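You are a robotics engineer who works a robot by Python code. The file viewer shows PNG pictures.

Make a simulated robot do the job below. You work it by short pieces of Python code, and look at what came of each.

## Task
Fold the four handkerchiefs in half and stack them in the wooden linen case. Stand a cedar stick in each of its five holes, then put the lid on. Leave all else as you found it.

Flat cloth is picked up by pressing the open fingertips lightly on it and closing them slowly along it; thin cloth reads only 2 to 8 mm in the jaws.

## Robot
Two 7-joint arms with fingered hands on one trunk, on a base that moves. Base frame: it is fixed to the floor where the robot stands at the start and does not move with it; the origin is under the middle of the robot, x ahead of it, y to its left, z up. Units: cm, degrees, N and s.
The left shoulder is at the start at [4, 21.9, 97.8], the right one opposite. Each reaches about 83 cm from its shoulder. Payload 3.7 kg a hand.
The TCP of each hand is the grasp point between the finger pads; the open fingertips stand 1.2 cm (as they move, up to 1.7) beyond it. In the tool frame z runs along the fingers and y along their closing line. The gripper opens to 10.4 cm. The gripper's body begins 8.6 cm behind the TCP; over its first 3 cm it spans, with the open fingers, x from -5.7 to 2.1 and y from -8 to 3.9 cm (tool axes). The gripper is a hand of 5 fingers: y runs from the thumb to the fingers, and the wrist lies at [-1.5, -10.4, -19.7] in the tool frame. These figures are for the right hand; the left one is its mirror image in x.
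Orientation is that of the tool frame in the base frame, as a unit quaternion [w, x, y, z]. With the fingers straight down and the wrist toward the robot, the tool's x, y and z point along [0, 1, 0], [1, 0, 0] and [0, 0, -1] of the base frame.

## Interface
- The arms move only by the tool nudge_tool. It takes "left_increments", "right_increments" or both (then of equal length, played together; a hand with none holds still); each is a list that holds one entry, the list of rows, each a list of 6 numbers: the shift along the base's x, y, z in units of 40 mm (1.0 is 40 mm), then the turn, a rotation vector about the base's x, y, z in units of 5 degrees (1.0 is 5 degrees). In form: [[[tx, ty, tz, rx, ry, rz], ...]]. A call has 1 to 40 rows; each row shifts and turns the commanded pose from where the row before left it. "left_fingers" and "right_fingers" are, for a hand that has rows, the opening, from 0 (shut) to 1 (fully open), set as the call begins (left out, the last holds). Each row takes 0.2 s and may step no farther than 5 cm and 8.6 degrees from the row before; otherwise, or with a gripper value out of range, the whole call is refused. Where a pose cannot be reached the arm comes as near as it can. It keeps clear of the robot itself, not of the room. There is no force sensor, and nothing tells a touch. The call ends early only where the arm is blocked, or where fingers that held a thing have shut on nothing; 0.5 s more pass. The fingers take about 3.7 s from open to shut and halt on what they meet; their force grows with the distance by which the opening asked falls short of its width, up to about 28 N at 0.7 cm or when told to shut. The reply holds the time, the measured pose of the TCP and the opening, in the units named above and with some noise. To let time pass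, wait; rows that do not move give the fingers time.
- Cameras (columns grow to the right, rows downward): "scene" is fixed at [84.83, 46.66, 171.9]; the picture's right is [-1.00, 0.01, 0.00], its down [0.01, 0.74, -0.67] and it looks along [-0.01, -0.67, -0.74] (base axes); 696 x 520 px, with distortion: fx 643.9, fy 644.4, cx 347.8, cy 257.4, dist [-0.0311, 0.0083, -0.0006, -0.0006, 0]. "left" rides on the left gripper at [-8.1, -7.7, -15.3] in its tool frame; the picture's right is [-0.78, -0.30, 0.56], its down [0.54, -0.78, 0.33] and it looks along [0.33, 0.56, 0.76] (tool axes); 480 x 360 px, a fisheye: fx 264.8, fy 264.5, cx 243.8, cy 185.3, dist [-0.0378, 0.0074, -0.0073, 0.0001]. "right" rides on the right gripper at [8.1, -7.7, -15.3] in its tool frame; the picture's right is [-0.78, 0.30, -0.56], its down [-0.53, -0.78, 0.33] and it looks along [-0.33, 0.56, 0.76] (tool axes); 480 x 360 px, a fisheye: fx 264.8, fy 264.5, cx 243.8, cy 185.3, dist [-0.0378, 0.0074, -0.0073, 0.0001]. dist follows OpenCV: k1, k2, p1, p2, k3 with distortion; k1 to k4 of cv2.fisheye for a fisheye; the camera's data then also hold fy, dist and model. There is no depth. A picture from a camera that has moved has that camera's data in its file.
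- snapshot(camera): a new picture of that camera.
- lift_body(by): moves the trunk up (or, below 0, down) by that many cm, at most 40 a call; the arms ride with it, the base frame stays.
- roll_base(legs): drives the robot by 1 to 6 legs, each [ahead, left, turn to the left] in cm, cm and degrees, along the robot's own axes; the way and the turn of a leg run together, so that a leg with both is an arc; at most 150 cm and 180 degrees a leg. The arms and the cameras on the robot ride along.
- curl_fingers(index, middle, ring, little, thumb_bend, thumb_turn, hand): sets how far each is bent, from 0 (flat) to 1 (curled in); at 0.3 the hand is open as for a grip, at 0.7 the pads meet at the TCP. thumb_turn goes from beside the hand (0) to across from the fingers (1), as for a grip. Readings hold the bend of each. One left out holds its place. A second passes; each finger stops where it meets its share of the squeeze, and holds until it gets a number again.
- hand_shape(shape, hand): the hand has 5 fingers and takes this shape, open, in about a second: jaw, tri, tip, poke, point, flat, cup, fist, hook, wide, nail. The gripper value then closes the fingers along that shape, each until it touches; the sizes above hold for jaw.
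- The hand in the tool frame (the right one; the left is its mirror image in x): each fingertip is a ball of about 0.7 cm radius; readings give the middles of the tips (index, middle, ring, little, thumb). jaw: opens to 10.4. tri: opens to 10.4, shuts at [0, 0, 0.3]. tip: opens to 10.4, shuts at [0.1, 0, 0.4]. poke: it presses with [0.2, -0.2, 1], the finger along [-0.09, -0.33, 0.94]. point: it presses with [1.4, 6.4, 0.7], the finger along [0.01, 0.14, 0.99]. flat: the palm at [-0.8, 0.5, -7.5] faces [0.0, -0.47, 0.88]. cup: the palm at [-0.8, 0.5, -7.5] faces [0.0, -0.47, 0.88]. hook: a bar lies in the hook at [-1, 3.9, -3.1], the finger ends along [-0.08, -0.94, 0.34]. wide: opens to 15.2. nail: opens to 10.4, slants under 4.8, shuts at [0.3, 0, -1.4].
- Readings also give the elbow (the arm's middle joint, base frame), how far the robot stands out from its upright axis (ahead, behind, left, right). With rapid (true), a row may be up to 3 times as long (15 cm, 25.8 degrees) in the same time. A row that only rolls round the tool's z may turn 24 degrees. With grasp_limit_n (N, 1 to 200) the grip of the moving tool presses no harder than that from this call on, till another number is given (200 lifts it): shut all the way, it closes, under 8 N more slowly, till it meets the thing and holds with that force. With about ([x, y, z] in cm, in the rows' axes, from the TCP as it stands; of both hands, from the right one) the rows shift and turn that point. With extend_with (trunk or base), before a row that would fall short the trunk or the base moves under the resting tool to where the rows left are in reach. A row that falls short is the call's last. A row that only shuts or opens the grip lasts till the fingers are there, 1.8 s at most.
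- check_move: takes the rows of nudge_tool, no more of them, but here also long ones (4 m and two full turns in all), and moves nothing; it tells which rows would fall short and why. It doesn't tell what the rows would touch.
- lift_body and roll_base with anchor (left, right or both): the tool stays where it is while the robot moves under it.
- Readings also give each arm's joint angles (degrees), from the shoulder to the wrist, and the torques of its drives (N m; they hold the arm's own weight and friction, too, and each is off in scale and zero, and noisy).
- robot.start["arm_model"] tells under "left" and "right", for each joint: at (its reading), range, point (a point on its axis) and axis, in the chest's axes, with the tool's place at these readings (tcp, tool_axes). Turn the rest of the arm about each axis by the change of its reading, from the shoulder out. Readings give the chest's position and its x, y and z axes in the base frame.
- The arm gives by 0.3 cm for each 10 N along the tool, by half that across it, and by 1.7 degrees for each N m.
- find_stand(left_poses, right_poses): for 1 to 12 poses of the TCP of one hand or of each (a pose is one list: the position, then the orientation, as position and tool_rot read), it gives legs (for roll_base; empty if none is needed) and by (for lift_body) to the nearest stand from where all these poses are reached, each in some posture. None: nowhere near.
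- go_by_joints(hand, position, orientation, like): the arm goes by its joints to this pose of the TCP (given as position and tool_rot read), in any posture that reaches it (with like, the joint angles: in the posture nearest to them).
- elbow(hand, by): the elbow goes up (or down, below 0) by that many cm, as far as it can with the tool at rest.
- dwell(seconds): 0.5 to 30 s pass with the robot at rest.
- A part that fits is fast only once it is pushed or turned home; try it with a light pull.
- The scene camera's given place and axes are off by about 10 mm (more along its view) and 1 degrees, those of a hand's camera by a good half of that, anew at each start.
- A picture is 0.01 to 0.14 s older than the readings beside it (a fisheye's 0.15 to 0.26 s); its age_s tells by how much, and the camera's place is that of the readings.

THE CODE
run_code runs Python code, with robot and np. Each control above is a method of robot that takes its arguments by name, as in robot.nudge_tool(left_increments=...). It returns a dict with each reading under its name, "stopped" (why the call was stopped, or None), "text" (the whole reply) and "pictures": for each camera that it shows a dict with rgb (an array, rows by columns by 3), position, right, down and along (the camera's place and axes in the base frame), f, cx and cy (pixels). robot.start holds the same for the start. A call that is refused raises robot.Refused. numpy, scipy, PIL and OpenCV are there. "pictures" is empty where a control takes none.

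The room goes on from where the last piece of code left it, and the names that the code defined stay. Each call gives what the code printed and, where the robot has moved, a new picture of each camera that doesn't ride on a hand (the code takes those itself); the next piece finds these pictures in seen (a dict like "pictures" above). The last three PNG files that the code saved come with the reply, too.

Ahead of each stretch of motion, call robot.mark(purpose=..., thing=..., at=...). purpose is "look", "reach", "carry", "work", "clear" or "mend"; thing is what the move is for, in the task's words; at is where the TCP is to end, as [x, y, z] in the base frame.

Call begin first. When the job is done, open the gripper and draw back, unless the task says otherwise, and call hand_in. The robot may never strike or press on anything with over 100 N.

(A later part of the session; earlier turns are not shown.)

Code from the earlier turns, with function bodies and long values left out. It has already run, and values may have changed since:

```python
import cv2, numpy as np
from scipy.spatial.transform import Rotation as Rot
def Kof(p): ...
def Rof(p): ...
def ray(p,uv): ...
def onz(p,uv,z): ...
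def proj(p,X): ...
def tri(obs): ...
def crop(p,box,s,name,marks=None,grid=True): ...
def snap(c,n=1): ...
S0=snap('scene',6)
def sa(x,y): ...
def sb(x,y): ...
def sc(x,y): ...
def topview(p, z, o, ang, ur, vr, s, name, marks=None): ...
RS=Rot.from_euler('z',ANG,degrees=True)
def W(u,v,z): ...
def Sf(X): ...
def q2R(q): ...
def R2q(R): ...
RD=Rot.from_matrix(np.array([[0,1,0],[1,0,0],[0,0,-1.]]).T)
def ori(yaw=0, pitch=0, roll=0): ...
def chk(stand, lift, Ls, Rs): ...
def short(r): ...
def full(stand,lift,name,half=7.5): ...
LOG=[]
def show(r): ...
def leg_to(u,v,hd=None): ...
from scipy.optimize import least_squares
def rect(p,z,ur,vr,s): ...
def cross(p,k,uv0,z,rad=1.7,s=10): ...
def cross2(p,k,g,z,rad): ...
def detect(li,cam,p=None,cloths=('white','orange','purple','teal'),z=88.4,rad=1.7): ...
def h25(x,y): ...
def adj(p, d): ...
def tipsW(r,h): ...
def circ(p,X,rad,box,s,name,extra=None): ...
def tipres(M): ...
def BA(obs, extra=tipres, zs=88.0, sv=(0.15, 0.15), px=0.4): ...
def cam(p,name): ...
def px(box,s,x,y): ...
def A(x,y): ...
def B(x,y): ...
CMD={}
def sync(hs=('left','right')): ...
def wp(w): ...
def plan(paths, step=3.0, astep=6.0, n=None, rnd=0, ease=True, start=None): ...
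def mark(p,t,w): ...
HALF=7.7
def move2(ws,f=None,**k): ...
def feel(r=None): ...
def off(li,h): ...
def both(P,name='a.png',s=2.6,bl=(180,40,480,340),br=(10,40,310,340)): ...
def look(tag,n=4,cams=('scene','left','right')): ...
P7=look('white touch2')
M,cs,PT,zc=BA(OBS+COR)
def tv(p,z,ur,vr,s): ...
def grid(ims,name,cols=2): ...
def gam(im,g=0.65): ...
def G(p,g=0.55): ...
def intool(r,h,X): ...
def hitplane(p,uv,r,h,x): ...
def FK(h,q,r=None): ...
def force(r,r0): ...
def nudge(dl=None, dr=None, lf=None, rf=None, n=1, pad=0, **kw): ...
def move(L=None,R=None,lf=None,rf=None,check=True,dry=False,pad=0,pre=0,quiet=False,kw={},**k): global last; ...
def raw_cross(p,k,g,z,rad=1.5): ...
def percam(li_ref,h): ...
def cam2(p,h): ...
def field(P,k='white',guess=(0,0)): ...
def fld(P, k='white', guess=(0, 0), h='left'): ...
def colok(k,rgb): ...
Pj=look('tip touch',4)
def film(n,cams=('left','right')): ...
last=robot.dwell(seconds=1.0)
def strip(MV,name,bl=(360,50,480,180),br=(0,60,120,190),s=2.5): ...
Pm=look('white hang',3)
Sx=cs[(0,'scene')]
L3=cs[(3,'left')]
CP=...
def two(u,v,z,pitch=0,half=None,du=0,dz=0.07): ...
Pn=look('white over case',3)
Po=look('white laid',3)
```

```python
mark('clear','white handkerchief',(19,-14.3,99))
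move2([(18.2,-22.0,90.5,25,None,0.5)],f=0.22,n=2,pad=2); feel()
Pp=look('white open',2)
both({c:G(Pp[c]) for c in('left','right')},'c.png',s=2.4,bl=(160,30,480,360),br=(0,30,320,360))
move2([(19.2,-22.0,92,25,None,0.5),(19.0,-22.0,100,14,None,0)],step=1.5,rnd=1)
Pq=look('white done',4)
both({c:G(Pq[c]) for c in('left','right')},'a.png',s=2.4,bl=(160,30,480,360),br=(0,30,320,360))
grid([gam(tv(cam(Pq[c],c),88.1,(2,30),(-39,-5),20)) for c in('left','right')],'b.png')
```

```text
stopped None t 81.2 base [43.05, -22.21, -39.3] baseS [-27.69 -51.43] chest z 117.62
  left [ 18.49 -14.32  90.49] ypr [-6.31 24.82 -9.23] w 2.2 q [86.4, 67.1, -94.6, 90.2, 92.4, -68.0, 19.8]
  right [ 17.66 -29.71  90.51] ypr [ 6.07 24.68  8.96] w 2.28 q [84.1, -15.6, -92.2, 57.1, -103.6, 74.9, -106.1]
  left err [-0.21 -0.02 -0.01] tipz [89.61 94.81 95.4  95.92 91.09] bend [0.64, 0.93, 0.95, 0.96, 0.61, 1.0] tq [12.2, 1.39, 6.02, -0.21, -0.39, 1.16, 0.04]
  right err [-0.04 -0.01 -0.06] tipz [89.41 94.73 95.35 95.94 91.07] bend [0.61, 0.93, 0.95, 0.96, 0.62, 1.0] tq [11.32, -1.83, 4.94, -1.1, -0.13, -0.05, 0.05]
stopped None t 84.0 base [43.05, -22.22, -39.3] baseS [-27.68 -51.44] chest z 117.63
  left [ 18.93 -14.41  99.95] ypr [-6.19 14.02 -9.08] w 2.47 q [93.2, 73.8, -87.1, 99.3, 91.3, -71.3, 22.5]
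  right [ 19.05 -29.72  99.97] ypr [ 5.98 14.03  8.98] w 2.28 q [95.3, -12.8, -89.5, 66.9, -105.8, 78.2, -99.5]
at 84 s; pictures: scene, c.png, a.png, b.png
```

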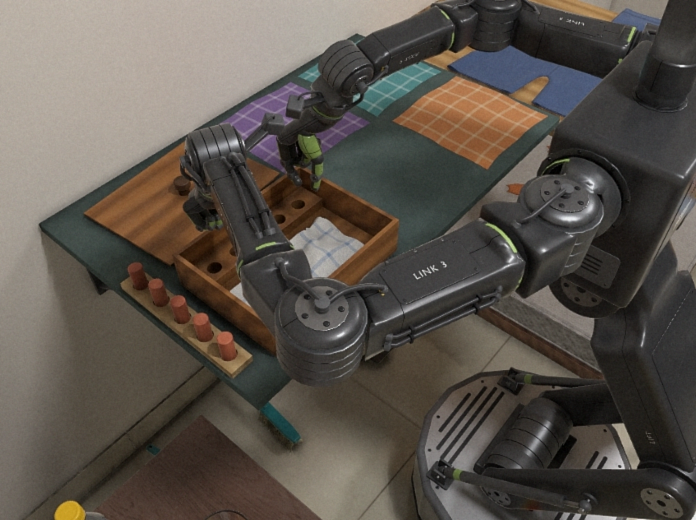

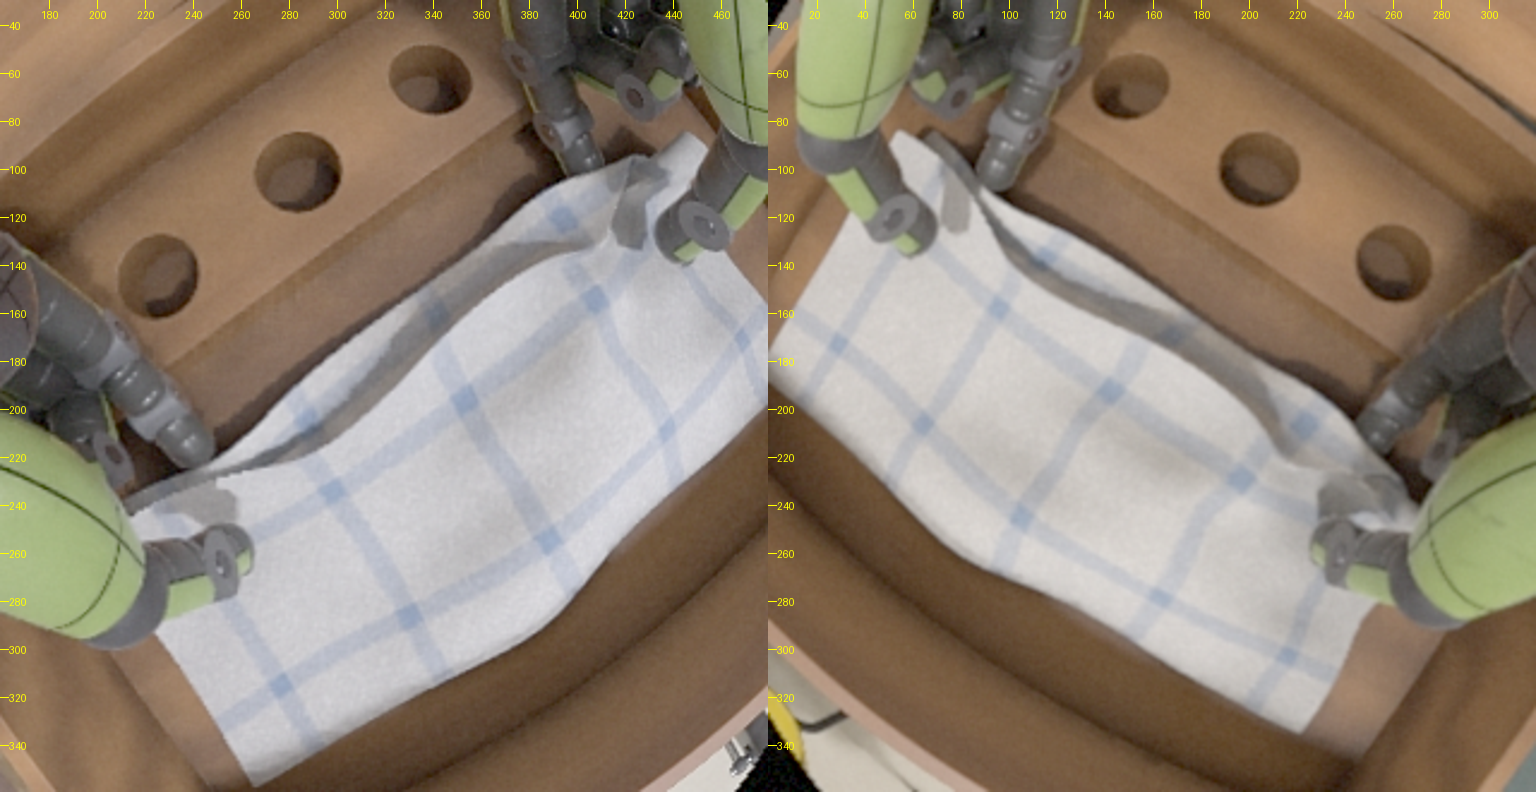

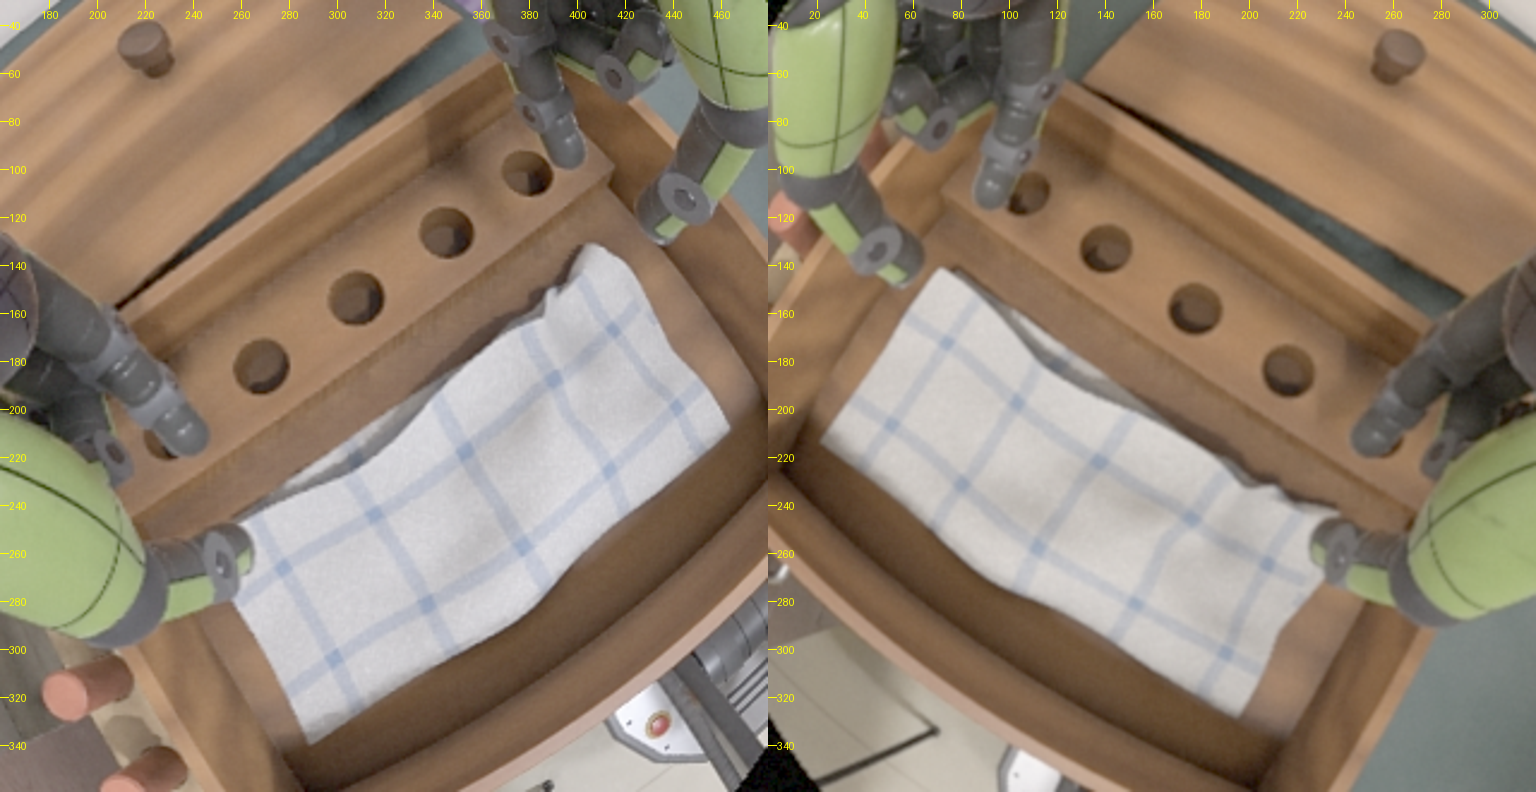

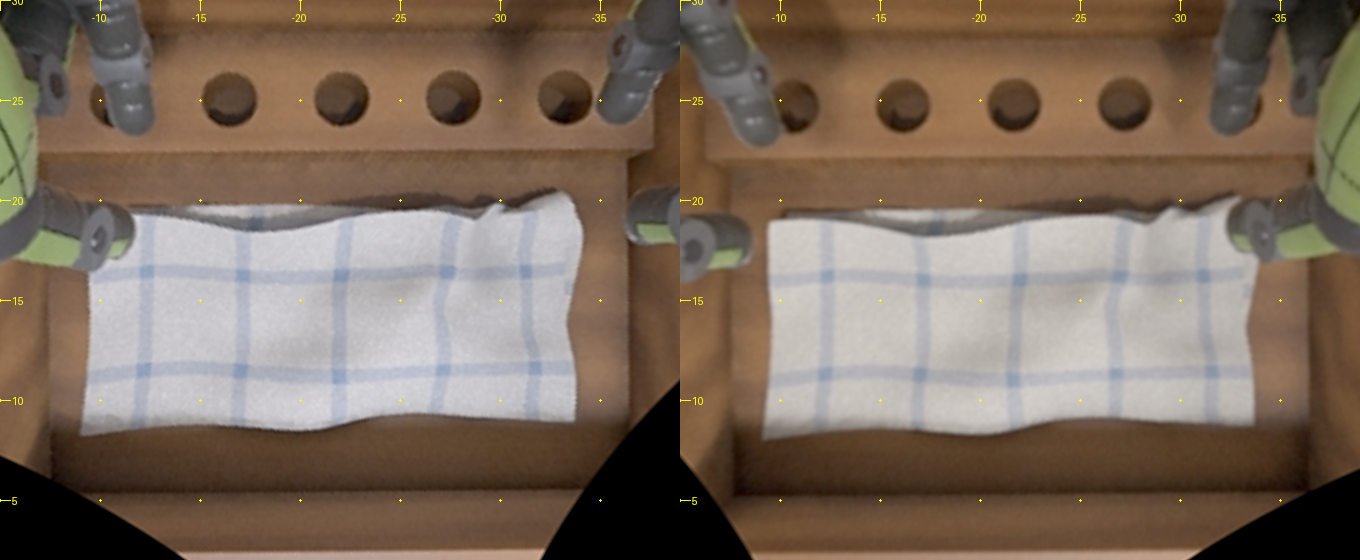

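```python
def shift(pa,pb,uv,r=9):
    a=pa['rgb'].astype(np.float32).mean(-1);b=pb['rgb'].astype(np.float32).mean(-1);u,v=int(round(uv[0])),int(round(uv[1]))
    t=a[v-r:v+r+1,u-r:u+r+1];s=b[v-r-5:v+r+6,u-r-5:u+r+6]
    m=cv2.matchTemplate(cv2.resize(s,None,fx=8,fy=8,interpolation=cv2.INTER_CUBIC),cv2.resize(t,None,fx=8,fy=8,interpolation=cv2.INTER_CUBIC),cv2.TM_CCOEFF_NORMED)
    i,j=np.unravel_index(m.argmax(),m.shape);return (round(j/8-5,2),round(i/8-5,2),round(float(m.max()),2))
for k,uv in {'FR':A(1286,358),'BL':A(41,551),'h1':A(272,620),'h5':A(732,272),'s1':A(330,1003),'knob':(182,182),'shelf':(259,403)}.items(): print(k,shift(S0,Pq['scene'],uv))
def locate(P,r,h,cloths,rad=1.2):
    # true tool pose (fit frame) from the grid crossings of cloths that still lie as at the start
    p=cam(P[h],h);o=[]
    for key in PT:
        if isinstance(key,tuple) and key[0] in cloths:
            c=raw_cross(p,key[0],Sf(PT[key])[:2],zc,rad)
            if c: o.append((PT[key],c[0]))
    X=np.array([a for a,b in o]);U=np.array([b for a,b in o])
    f=lambda d:np.r_[((proj(adj(p,d),X)-U)/0.15).ravel(),d/[.5,.5,.5,.5,.5,.5]]
    s=least_squares(f,np.zeros(6),loss='soft_l1',f_scale=2);b=adj(p,s.x);Q=Rof(b)@Rof(p).T
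    T=Q@(np.array(r[h+'_position'])-p['position'])+b['position'];R=Rot.from_matrix(Q)*q2R(r[h+'_tool_rot'])
    e=(RS.inv()*R*RD.inv()).as_euler('ZYX',degrees=True);e0=(RS.inv()*q2R(r[h+'_tool_rot'])*RD.inv()).as_euler('ZYX',degrees=True)
    print(h,len(o),'rms',np.sqrt(np.mean((proj(b,X)-U)**2)).round(2),'true',Sf(T),e,'true-told',Sf(T)-Sf(r[h+'_position']),e-e0)
    return Sf(T),e
for h in('left','right'):
    locate(P7,LOG[7][1],h,('white','purple'));locate(P7,LOG[7][1],h,('white',))
    li=[i for i,l in enumerate(LOG) if l[0]=='tip touch'][0]; locate(Pj,LOG[li][1],h,('purple',))
move2([(19,-24,103,10),(17.8,-52,100,0),(17.8,-80.7,95,0),(17.8,-80.7,89.4,0)],step=3.5,rnd=4,dry=True)
```

```text
FR (np.float64(-2.75), np.float64(2.5), 0.25)
BL (np.float64(-0.25), np.float64(-0.12), 0.93)
h1 (np.float64(0.0), np.float64(-0.25), 0.92)
h5 (np.float64(0.0), np.float64(0.0), 0.91)
s1 (np.float64(0.0), np.float64(0.0), 1.0)
knob (np.float64(-0.12), np.float64(0.25), 0.67)
shelf (np.float64(-5.0), np.float64(-5.0), 0.6)
left 36 rms 0.06 true [ 17.46 -45.35  88.42] [-5.92 -2.21 -8.72] true-told [-0.09 -0.02  0.14] [ 0.06  0.05 -0.15]
left 13 rms 0.07 true [ 17.46 -45.35  88.43] [-5.92 -2.16 -8.68] true-told [-0.09 -0.02  0.15] [ 0.06  0.1  -0.12]
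left 22 rms 0.06 true [ 16.33 -45.4   88.24] [-5.97 -0.26 -9.09] true-told [-0.06 -0.04  0.02] [ 0.06 -0.13 -0.15]
right 34 rms 0.06 true [ 17.57 -60.85  88.42] [ 5.81 -2.15  8.89] true-told [ 0.11 -0.05  0.07] [-0.17 -0.05 -0.25]
right 13 rms 0.06 true [ 17.56 -60.85  88.42] [ 5.79 -2.11  8.89] true-told [ 0.1  -0.05  0.07] [-0.2  -0.01 -0.25]
right 21 rms 0.07 true [ 17.3  -60.86  88.29] [ 5.62 -0.1   8.65] true-told [ 0.07 -0.03 -0.01] [-0.12 -0.14 -0.18]
CHECK 21 every row is in reach
at 84 s; pictures: scene
```

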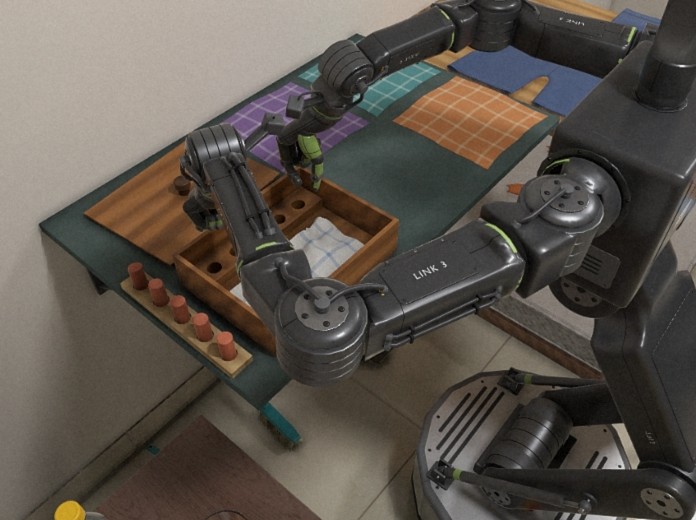

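```python
def ctr(k): return np.mean([Sf(PT[(k,i,j)]) for i in range(5) for j in range(5)],0)
c0=ctr('orange'); print(c0)
mark('reach','orange handkerchief',(c0[0],c0[1]+7.7,88.2))
move2([(19,-26,102.5,11),(c0[0],-52,100,2),(c0[0],c0[1],95,0),(c0[0],c0[1],89.4,0)],f=0.45,step=3.5,rnd=4,pad=1); feel(); free=last
Pa=look('orange hover',3)
TR={h:locate(Pa,last,h,('orange','teal')) for h in('left','right')}
both({c:G(Pa[c],0.8) for c in('left','right')},'a.png')
```

```text
[ 17.86 -80.67  87.02]
stopped None t 89.4 base [43.05, -22.22, -39.3] baseS [-27.68 -51.44] chest z 117.57
  left [ 17.84 -73.01  89.33] ypr [-6.15  0.07 -8.86] w 4.6 q [75.5, -12.8, -91.5, 77.7, 39.1, -78.0, 91.3]
  right [ 17.88 -88.33  89.47] ypr [5.77 0.34 8.98] w 4.56 q [84.6, 85.5, -101.0, 110.4, -105.5, 37.9, -150.7]
  left err [-0.01 -0.03 -0.07] tipz [88.91 93.85 94.47 94.89 89.04] bend [0.52, 0.93, 0.95, 0.96, 0.53, 1.0] tq [14.03, -1.77, 5.24, 1.77, -0.69, 0.1, -0.06]
  right err [0.03 0.04 0.  ] tipz [89.04 93.97 94.47 95.05 89.23] bend [0.52, 0.93, 0.95, 0.96, 0.54, 1.0] tq [4.88, 0.88, 6.16, -0.59, -0.06, -0.52, 0.1]
left 36 rms 0.13 true [ 17.59 -73.11  89.39] [-6.13  0.   -9.08] true-told [-0.25 -0.1   0.06] [ 0.02 -0.07 -0.22]
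right 38 rms 0.14 true [ 17.83 -88.47  89.47] [5.59 0.13 8.89] true-told [-0.05 -0.13  0.  ] [-0.18 -0.21 -0.09]
at 89 s; pictures: scene, a.png
```

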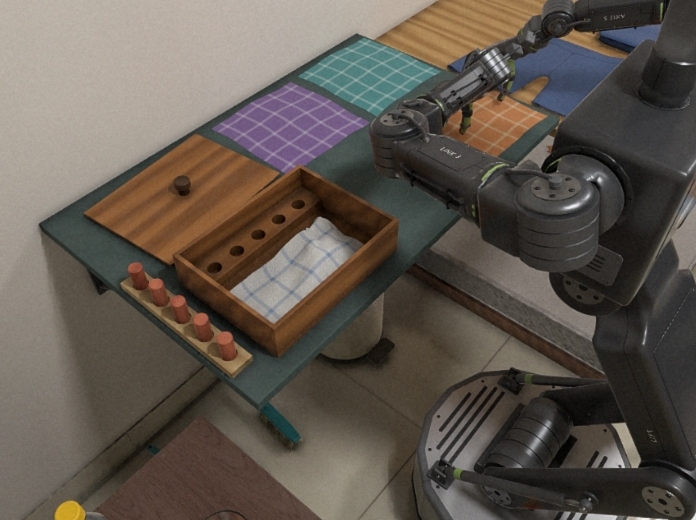

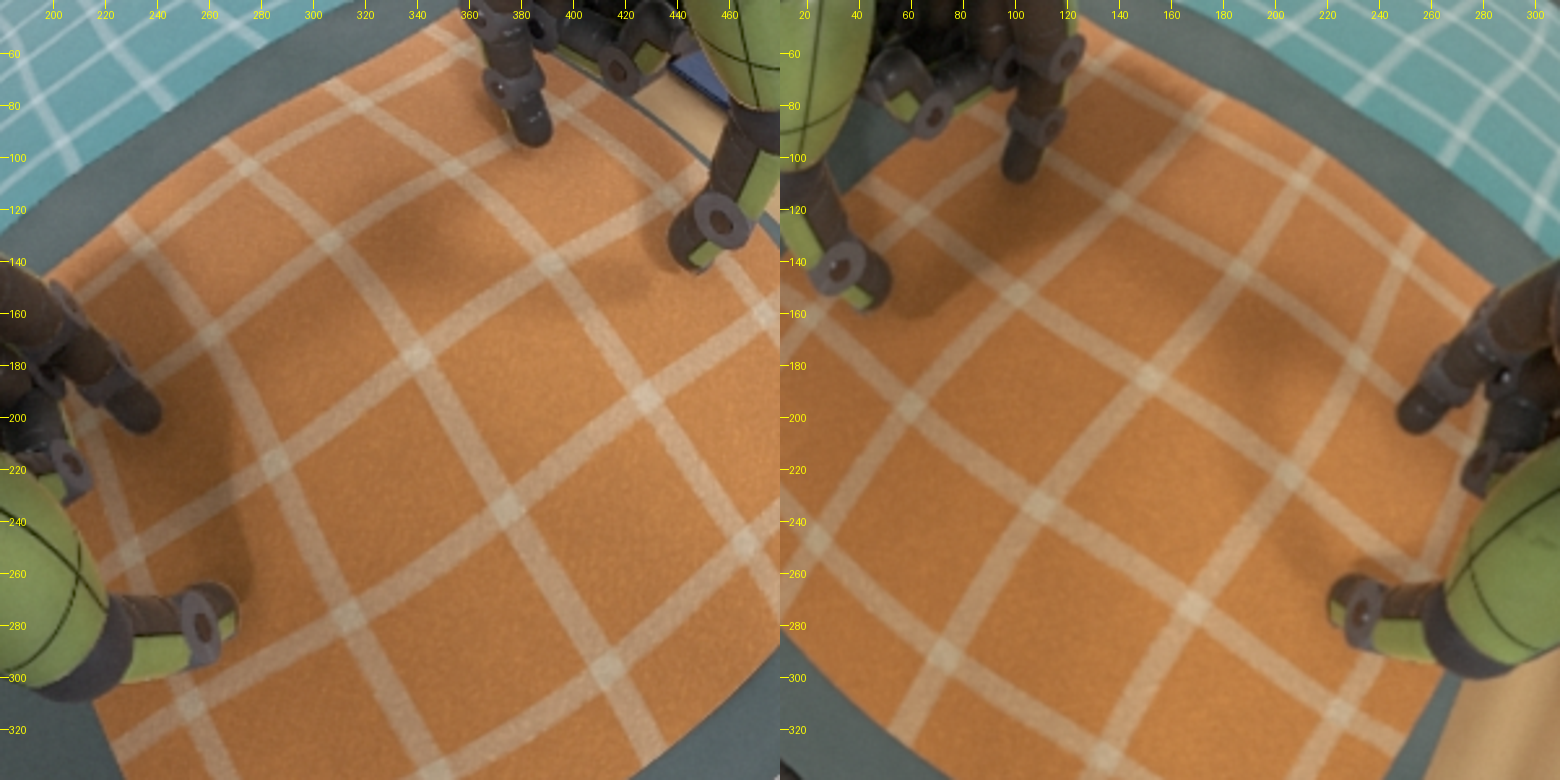

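```python
def settle_to(k,z=88.25,pitch=0.1,du=0.0,n=4):
    c=ctr(k);tg={}
    for h,sg in(('left',1),('right',-1)):
        T,e=TR[h];d=np.array([c[0]+du,c[1]+sg*HALF,z])-T
        tg[h]=[(CMD[h][0]+RS.apply(d),RS*Rot.from_euler('y',pitch-e[1],degrees=True)*RS.inv()*CMD[h][1])]
    move(L=tg['left'],R=tg['right'],n=n,pad=1); feel(); force(last,free)
settle_to('orange')
Pb=look('orange touch',3)
TR={h:locate(Pb,last,h,('orange','teal')) for h in('left','right')}
both({c:G(Pb[c],0.7) for c in('left','right')},'c.png',s=6,bl=(360,50,480,180),br=(0,60,120,190))
```

```text
stopped None t 90.7 base [43.05, -22.22, -39.3] baseS [-27.68 -51.44] chest z 117.57
  left [ 18.06 -72.86  88.25] ypr [-6.15  0.07 -8.86] w 4.6 q [74.4, -12.6, -92.2, 76.9, 38.1, -76.8, 91.2]
  right [ 17.94 -88.22  88.22] ypr [5.91 0.17 9.04] w 4.56 q [83.2, 84.7, -101.7, 109.7, -107.1, 35.8, -149.7]
  left err [-0.06 -0.02 -0.01] tipz [87.83 92.77 93.39 93.81 87.96] bend [0.52, 0.93, 0.95, 0.96, 0.53, 1.0] tq [14.85, -2.3, 5.23, 1.67, -0.66, -0.01, -0.07]
  right err [ 0.07  0.07 -0.03] tipz [87.8  92.72 93.21 93.8  87.97] bend [0.52, 0.93, 0.95, 0.96, 0.54, 1.0] tq [4.82, 2.04, 5.8, -1.13, -0.05, -0.49, 0.09]
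left dtq [ 0.82 -0.53 -0.01 -0.1   0.03 -0.11 -0.01] F -0.5 at y -15.6
right dtq [-0.06  1.16 -0.36 -0.54  0.01  0.03 -0.01] F 0.3 at y 2.3
left 35 rms 0.15 true [ 17.93 -72.78  88.23] [-6.09 -0.03 -9.1 ] true-told [-0.13  0.08 -0.02] [ 0.06 -0.1  -0.24]
right 35 rms 0.14 true [ 17.9  -88.19  88.26] [ 5.74 -0.03  8.92] true-told [-0.04  0.02  0.04] [-0.17 -0.2  -0.12]
at 91 s; pictures: scene, c.png
```

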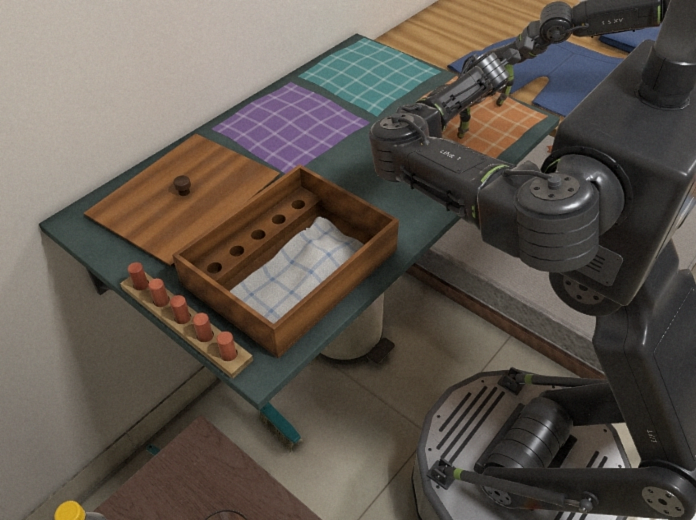

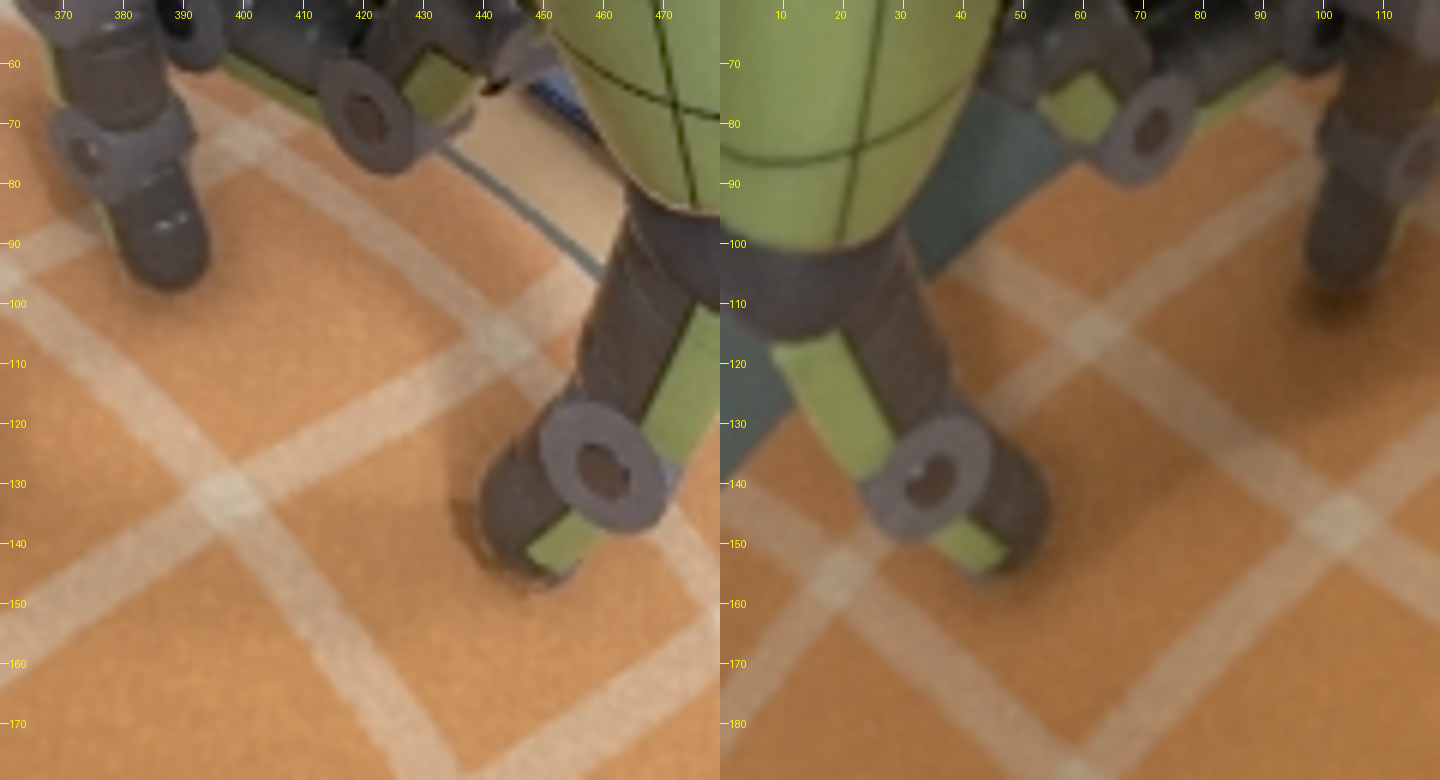

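```python
nudge((0,0,-0.12),(0,0,-0.12),n=1,pad=1); feel(); force(last,free)
Pb=look('orange touch2',3)
TR={h:locate(Pb,last,h,('orange','teal')) for h in('left','right')}
```

```text
stopped None t 91.6 base [43.05, -22.22, -39.3] baseS [-27.68 -51.44] chest z 117.57
  left [ 18.07 -72.85  88.16] ypr [-6.15  0.07 -8.86] w 4.56 q [74.2, -12.6, -92.3, 76.8, 38.0, -76.7, 91.2]
  right [ 17.94 -88.19  88.21] ypr [5.75 0.18 9.03] w 4.6 q [83.1, 84.7, -101.7, 109.7, -107.3, 35.8, -149.5]
  left err [-0.04 -0.    0.02] tipz [87.74 92.68 93.3  93.72 87.87] bend [0.52, 0.93, 0.95, 0.96, 0.53, 1.0] tq [14.0, -2.24, 5.08, 1.78, -0.73, 0.08, -0.02]
  right err [0.06 0.09 0.08] tipz [87.79 92.71 93.2  93.79 87.96] bend [0.52, 0.93, 0.95, 0.96, 0.54, 1.0] tq [4.49, 1.09, 5.04, -0.55, -0.05, -0.37, 0.12]
left dtq [-0.03 -0.47 -0.16  0.01 -0.04 -0.02  0.04] F 0.2 at y -33.7
right dtq [-0.39  0.21 -1.12  0.04  0.01  0.15  0.02] F 1.5 at y 0.7
left 35 rms 0.16 true [ 17.89 -72.85  88.19] [-6.1  -0.01 -9.11] true-told [-0.19 -0.    0.03] [ 0.05 -0.09 -0.25]
right 36 rms 0.42 true [ 17.9  -88.19  88.25] [ 5.59 -0.02  8.93] true-told [-0.04  0.01  0.04] [-0.16 -0.2  -0.1 ]
at 92 s; pictures: scene
```

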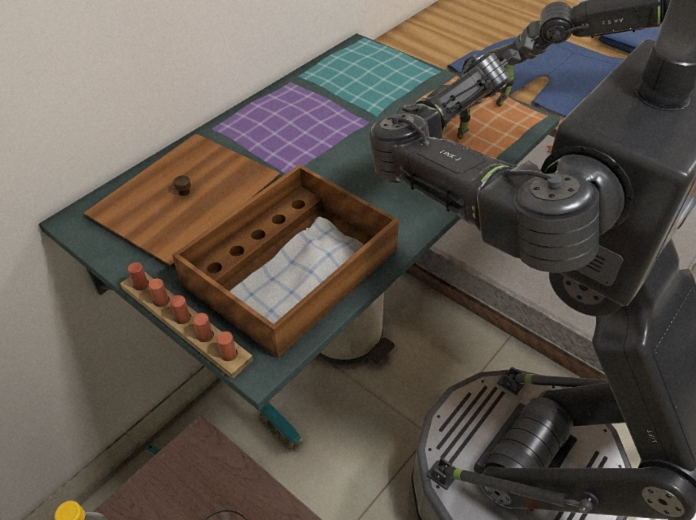

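```python
mark('work','fold the orange handkerchief',(17.9,-73,88.1))
nudge((0,0,-0.05),(0,0,0.0),lf=0,rf=0,grasp_limit_n=7.5); feel(); print(last['left_fingertips'],last['right_fingertips'])
Pc=look('orange shut',2)
both({c:G(Pc[c],0.8) for c in('left','right')},'a.png')
both({c:G(Pc[c],0.7) for c in('left','right')},'c.png',s=6,bl=(360,50,480,180),br=(0,60,120,190))
grid([gam(tv(cam(Pc[c],c),87.0,(3,32),(-96,-66),24),0.8) for c in('left','right')],'b.png')
```

```text
stopped None t 97.1 base [43.05, -22.22, -39.3] baseS [-27.68 -51.44] chest z 117.58
  left [ 18.   -72.9   88.18] ypr [-6.17  0.26 -9.03] w 0.0 q [74.2, -12.7, -92.2, 76.7, 38.1, -76.7, 91.1]
  right [ 17.99 -88.2   88.28] ypr [ 5.88 -0.14  9.13] w 0.0 q [83.1, 84.7, -101.7, 109.6, -107.1, 35.5, -149.7]
  left err [-0.12 -0.05  0.09] tipz [87.9  93.83 94.34 94.56 87.8 ] bend [0.7, 1.0, 1.0, 1.0, 0.7, 1.0] tq [13.3, -0.3, 4.01, 0.94, -0.71, -0.35, -0.14]
  right err [0.12 0.08 0.15] tipz [87.88 93.99 94.29 94.72 87.82] bend [0.66, 1.0, 1.0, 1.0, 0.7, 1.0] tq [3.39, 2.04, 4.41, -0.76, -0.11, 0.07, 0.09]
[[-0.22, 0.09, 0.32], [0.93, -0.24, -5.87], [2.48, -0.45, -6.63], [3.7, -0.64, -7.05], [-0.03, -0.78, 0.39]] [[0.12, 0.52, 0.43], [-0.9, -0.21, -5.93], [-2.48, -0.51, -6.49], [-3.7, -0.46, -7.12], [-0.08, -0.44, 0.45]]
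at 99 s; pictures: scene, a.png, c.png, b.png
```

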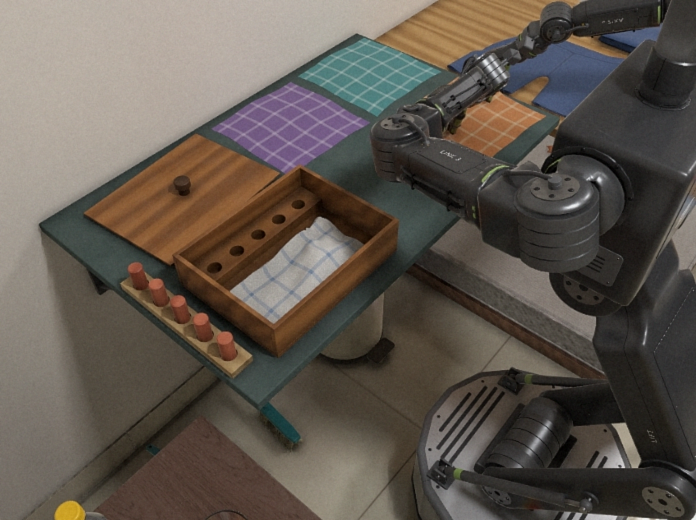

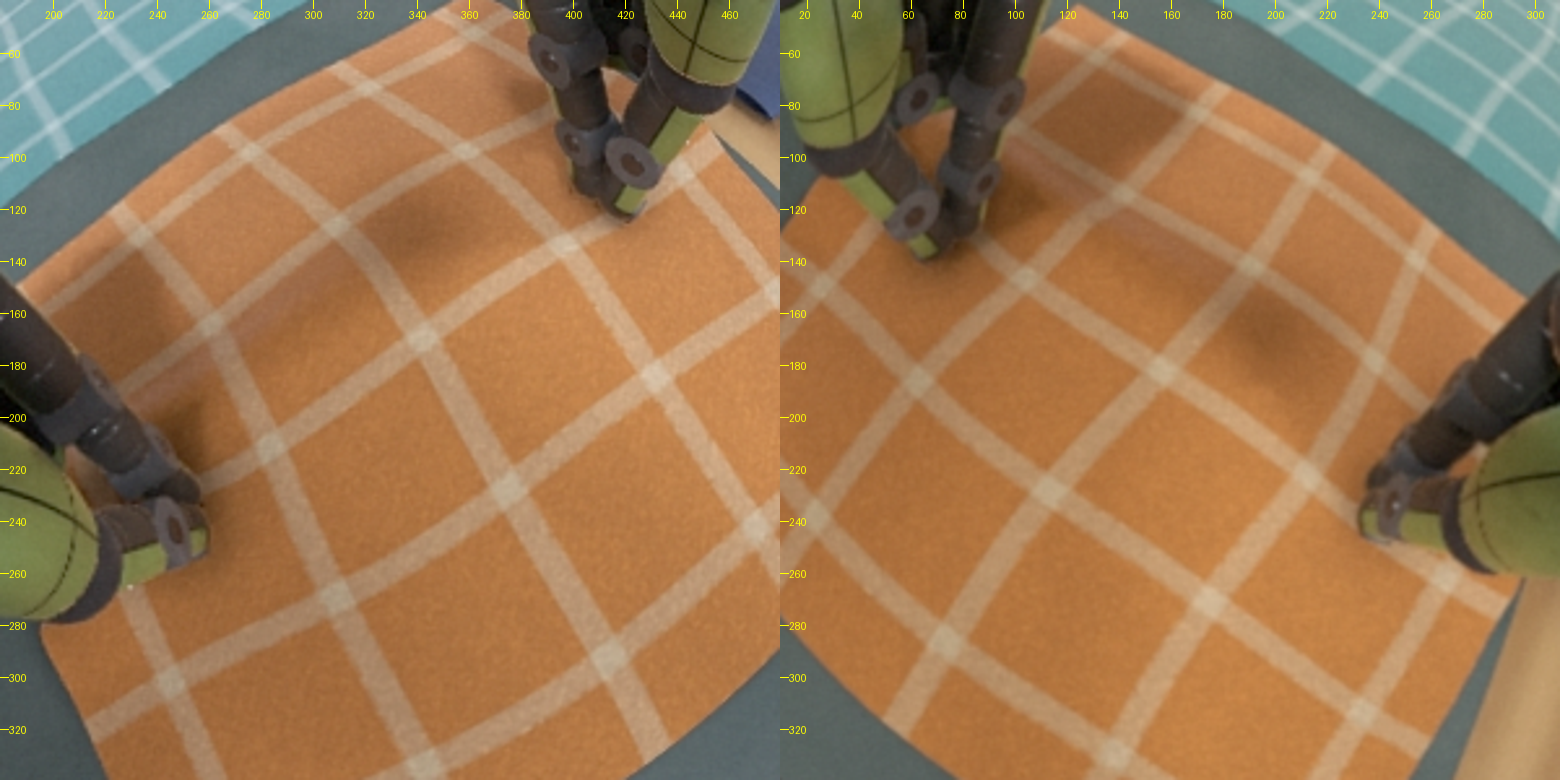

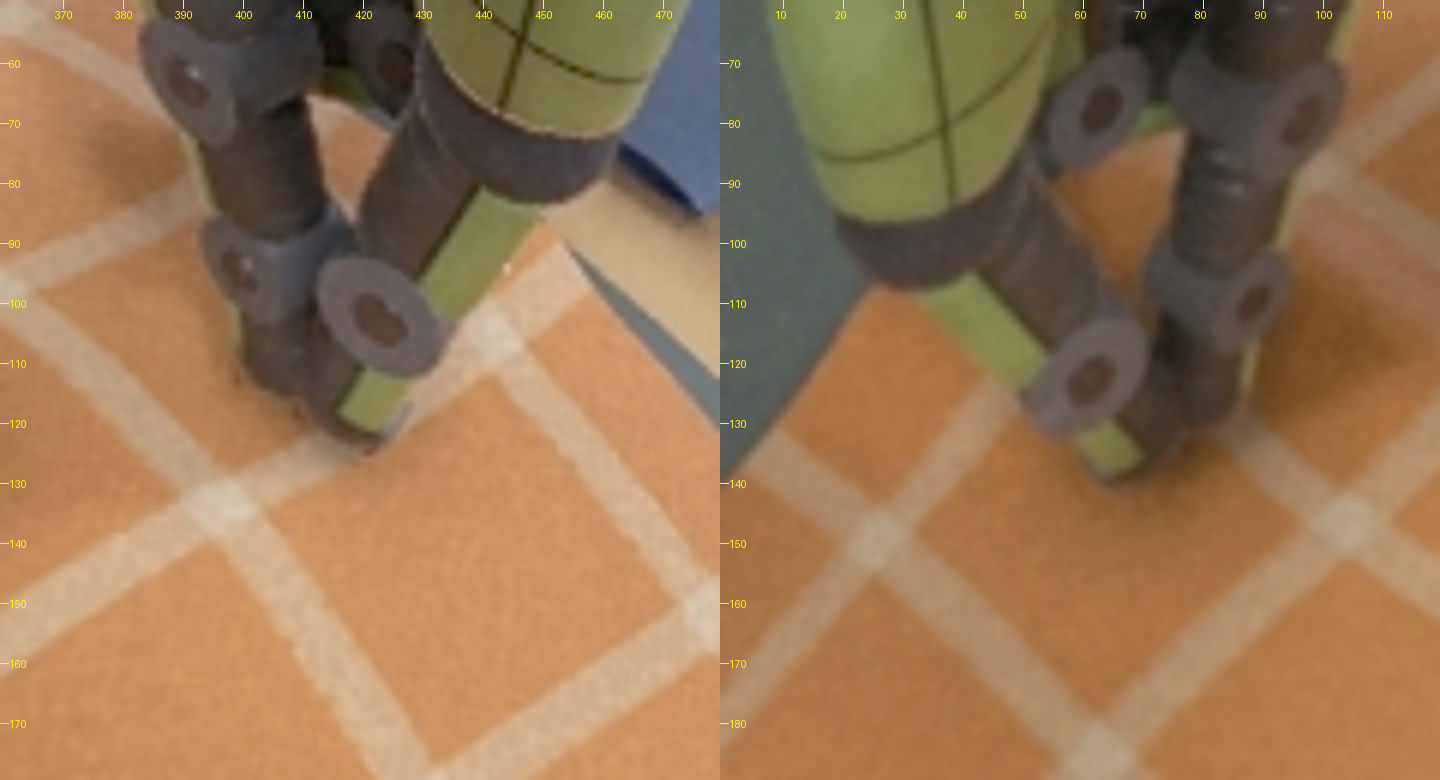

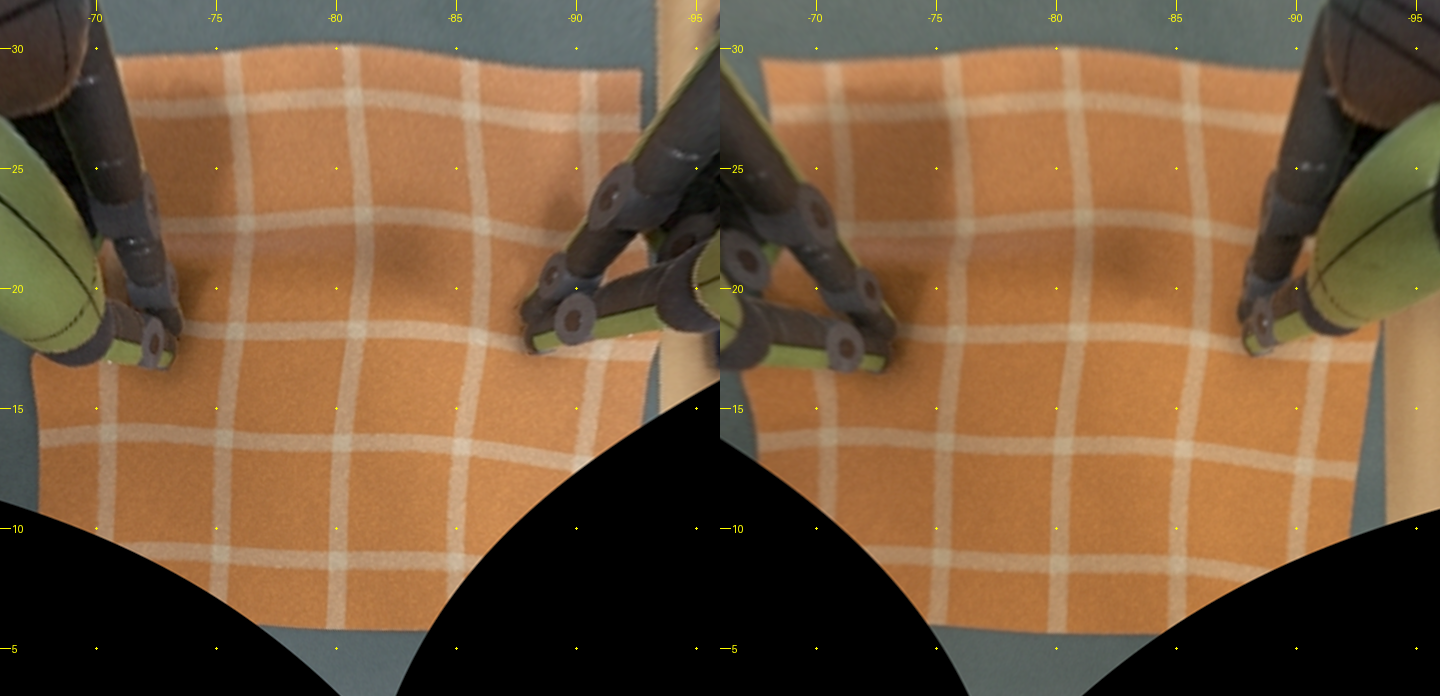

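```python
mark('mend','orange handkerchief',(18.3,-73,88.1))
zL,zR=CMD['left'][0][2],CMD['right'][0][2]; print(zL,zR)
nudge((0.05,0,0.5),(0,0,0.5),n=1)
nudge((0.15,0,0.2),(0,0,0.2),lf=0.74,rf=0.79,n=8,pad=2,grasp_limit_n=200); free=last; feel(); print(last['left_fingertips'],last['right_fingertips'])
nudge((0,0,-0.76),(0,0,-0.74),n=3,pad=1); feel(); force(last,free)
Pd=look('orange touch3',2)
grid([gam(tv(cam(Pd[c],c),87.0,(3,32),(-96,-66),24),0.8) for c in('left','right')],'b.png')
```

```text
88.08533135031315 88.12922257738586
stopped None t 99.6 base [43.05, -22.22, -39.3] baseS [-27.68 -51.44] chest z 117.58
  left [ 18.16 -72.8   88.57] ypr [-6.16  0.22 -8.93] w 0.0 q [74.6, -12.5, -91.8, 77.0, 38.4, -77.2, 90.9]
  right [ 17.85 -88.24  88.54] ypr [5.75 0.08 8.98] w 0.0 q [83.3, 85.0, -101.4, 110.1, -106.9, 36.3, -149.8]
stopped None t 107.0 base [43.05, -22.22, -39.3] baseS [-27.68 -51.44] chest z 117.58
  left [ 18.25 -72.9   88.75] ypr [-6.15  0.07 -8.86] w 7.6 q [74.7, -12.7, -91.6, 76.8, 38.5, -77.1, 90.7]
  right [ 17.92 -88.29  88.86] ypr [5.75 0.13 9.13] w 8.97 q [83.6, 85.1, -101.1, 110.1, -106.4, 36.7, -150.1]
  left err [-0.07 -0.05 -0.04] tipz [88.37 93.19 93.81 94.36 88.42] bend [0.4, 0.93, 0.95, 0.96, 0.41, 0.99] tq [14.21, -1.56, 5.22, 1.82, -0.73, 0.06, -0.02]
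  right err [ 0.05 -0.    0.03] tipz [88.11 93.38 93.87 94.38 88.62] bend [0.38, 0.93, 0.95, 0.96, 0.38, 0.99] tq [4.72, 1.45, 5.95, -0.85, -0.02, -0.55, 0.12]
[[-0.02, 4.63, 0.38], [0.91, -0.45, -4.63], [2.52, -0.63, -5.51], [3.62, -0.81, -6.24], [-0.02, -4.62, 0.34]] [[-0.05, 4.38, 0.74], [-0.93, -0.29, -4.73], [-2.55, -0.69, -5.48], [-3.67, -0.81, -6.18], [-0.04, -4.87, 0.25]]
stopped None t 108.5 base [43.05, -22.22, -39.3] baseS [-27.68 -51.44] chest z 117.58
  left [ 18.26 -72.83  88.11] ypr [-6.14 -0.03 -8.91] w 7.6 q [74.1, -12.6, -92.1, 76.5, 37.8, -76.5, 90.8]
  right [ 17.93 -88.19  88.1 ] ypr [5.75 0.13 9.13] w 7.75 q [82.6, 84.6, -101.5, 109.6, -107.3, 35.5, -149.5]
  left err [-0.06  0.01  0.08] tipz [87.74 92.54 93.16 93.71 87.77] bend [0.4, 0.93, 0.95, 0.96, 0.41, 0.99] tq [14.12, -1.83, 4.82, 2.22, -0.69, -0.08, 0.02]
  right err [0.05 0.1  0.01] tipz [87.88 92.62 93.11 93.62 87.89] bend [0.37, 0.93, 0.95, 0.96, 0.38, 0.99] tq [4.25, 0.98, 5.35, -1.0, -0.08, -0.38, 0.02]
left dtq [-0.09 -0.27 -0.4   0.4   0.04 -0.14  0.04] F 1.0 at y -5.6
right dtq [-0.47 -0.47 -0.6  -0.15 -0.06  0.17 -0.1 ] F 2.1 at y -5.0
at 108 s; pictures: scene, b.png
```

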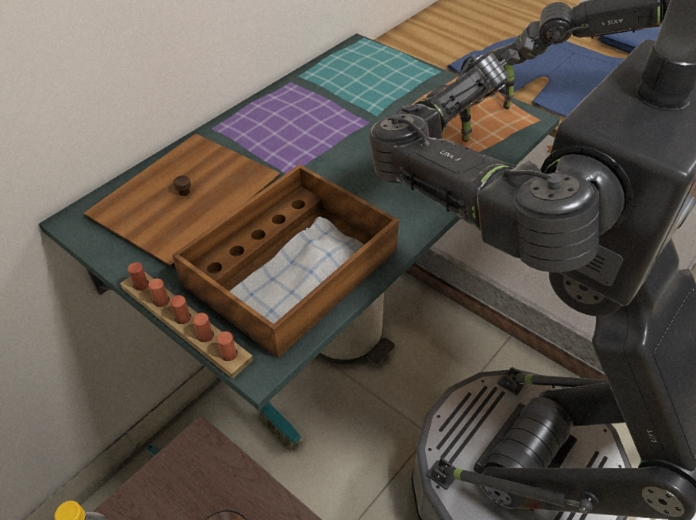

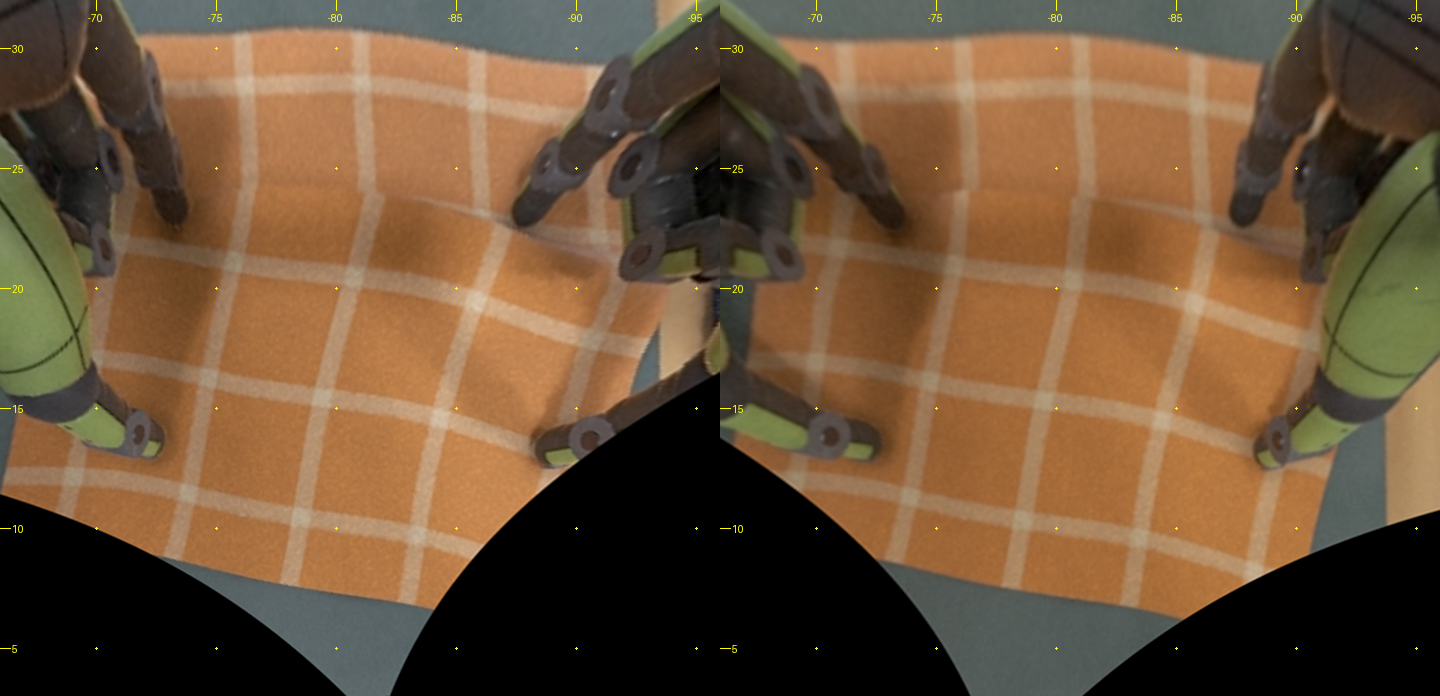

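```python
nudge((-3.0,0,-0.03),None,n=10); feel()
Pe=look('orange smooth',2)
both({c:G(Pe[c],0.8) for c in('left','right')},'a.png')
grid([gam(tv(cam(Pe[c],c),87.0,(3,32),(-96,-66),24),0.8) for c in('left','right')],'b.png')
```

```text
stopped None t 111.0 base [43.05, -22.22, -39.3] baseS [-27.68 -51.44] chest z 117.58
  left [ 15.23 -72.88  88.09] ypr [-6.15  0.07 -8.86] w 7.68 q [73.0, -12.5, -92.6, 82.1, 36.2, -80.8, 94.7]
  right [ 17.92 -88.17  88.1 ] ypr [5.91 0.12 9.14] w 8.09 q [82.6, 84.7, -101.5, 109.6, -107.3, 35.4, -149.6]
  left err [-0.09 -0.04  0.09] tipz [87.73 92.53 93.15 93.7  87.76] bend [0.41, 0.93, 0.95, 0.96, 0.4, 0.99] tq [13.05, -2.76, 5.0, 1.92, -0.37, 0.04, -0.11]
  right err [0.04 0.11 0.01] tipz [87.65 92.62 93.11 93.62 87.83] bend [0.38, 0.93, 0.95, 0.96, 0.39, 0.99] tq [4.39, 1.41, 5.39, -1.06, -0.12, -0.23, 0.09]
at 111 s; pictures: scene, a.png, b.png
```

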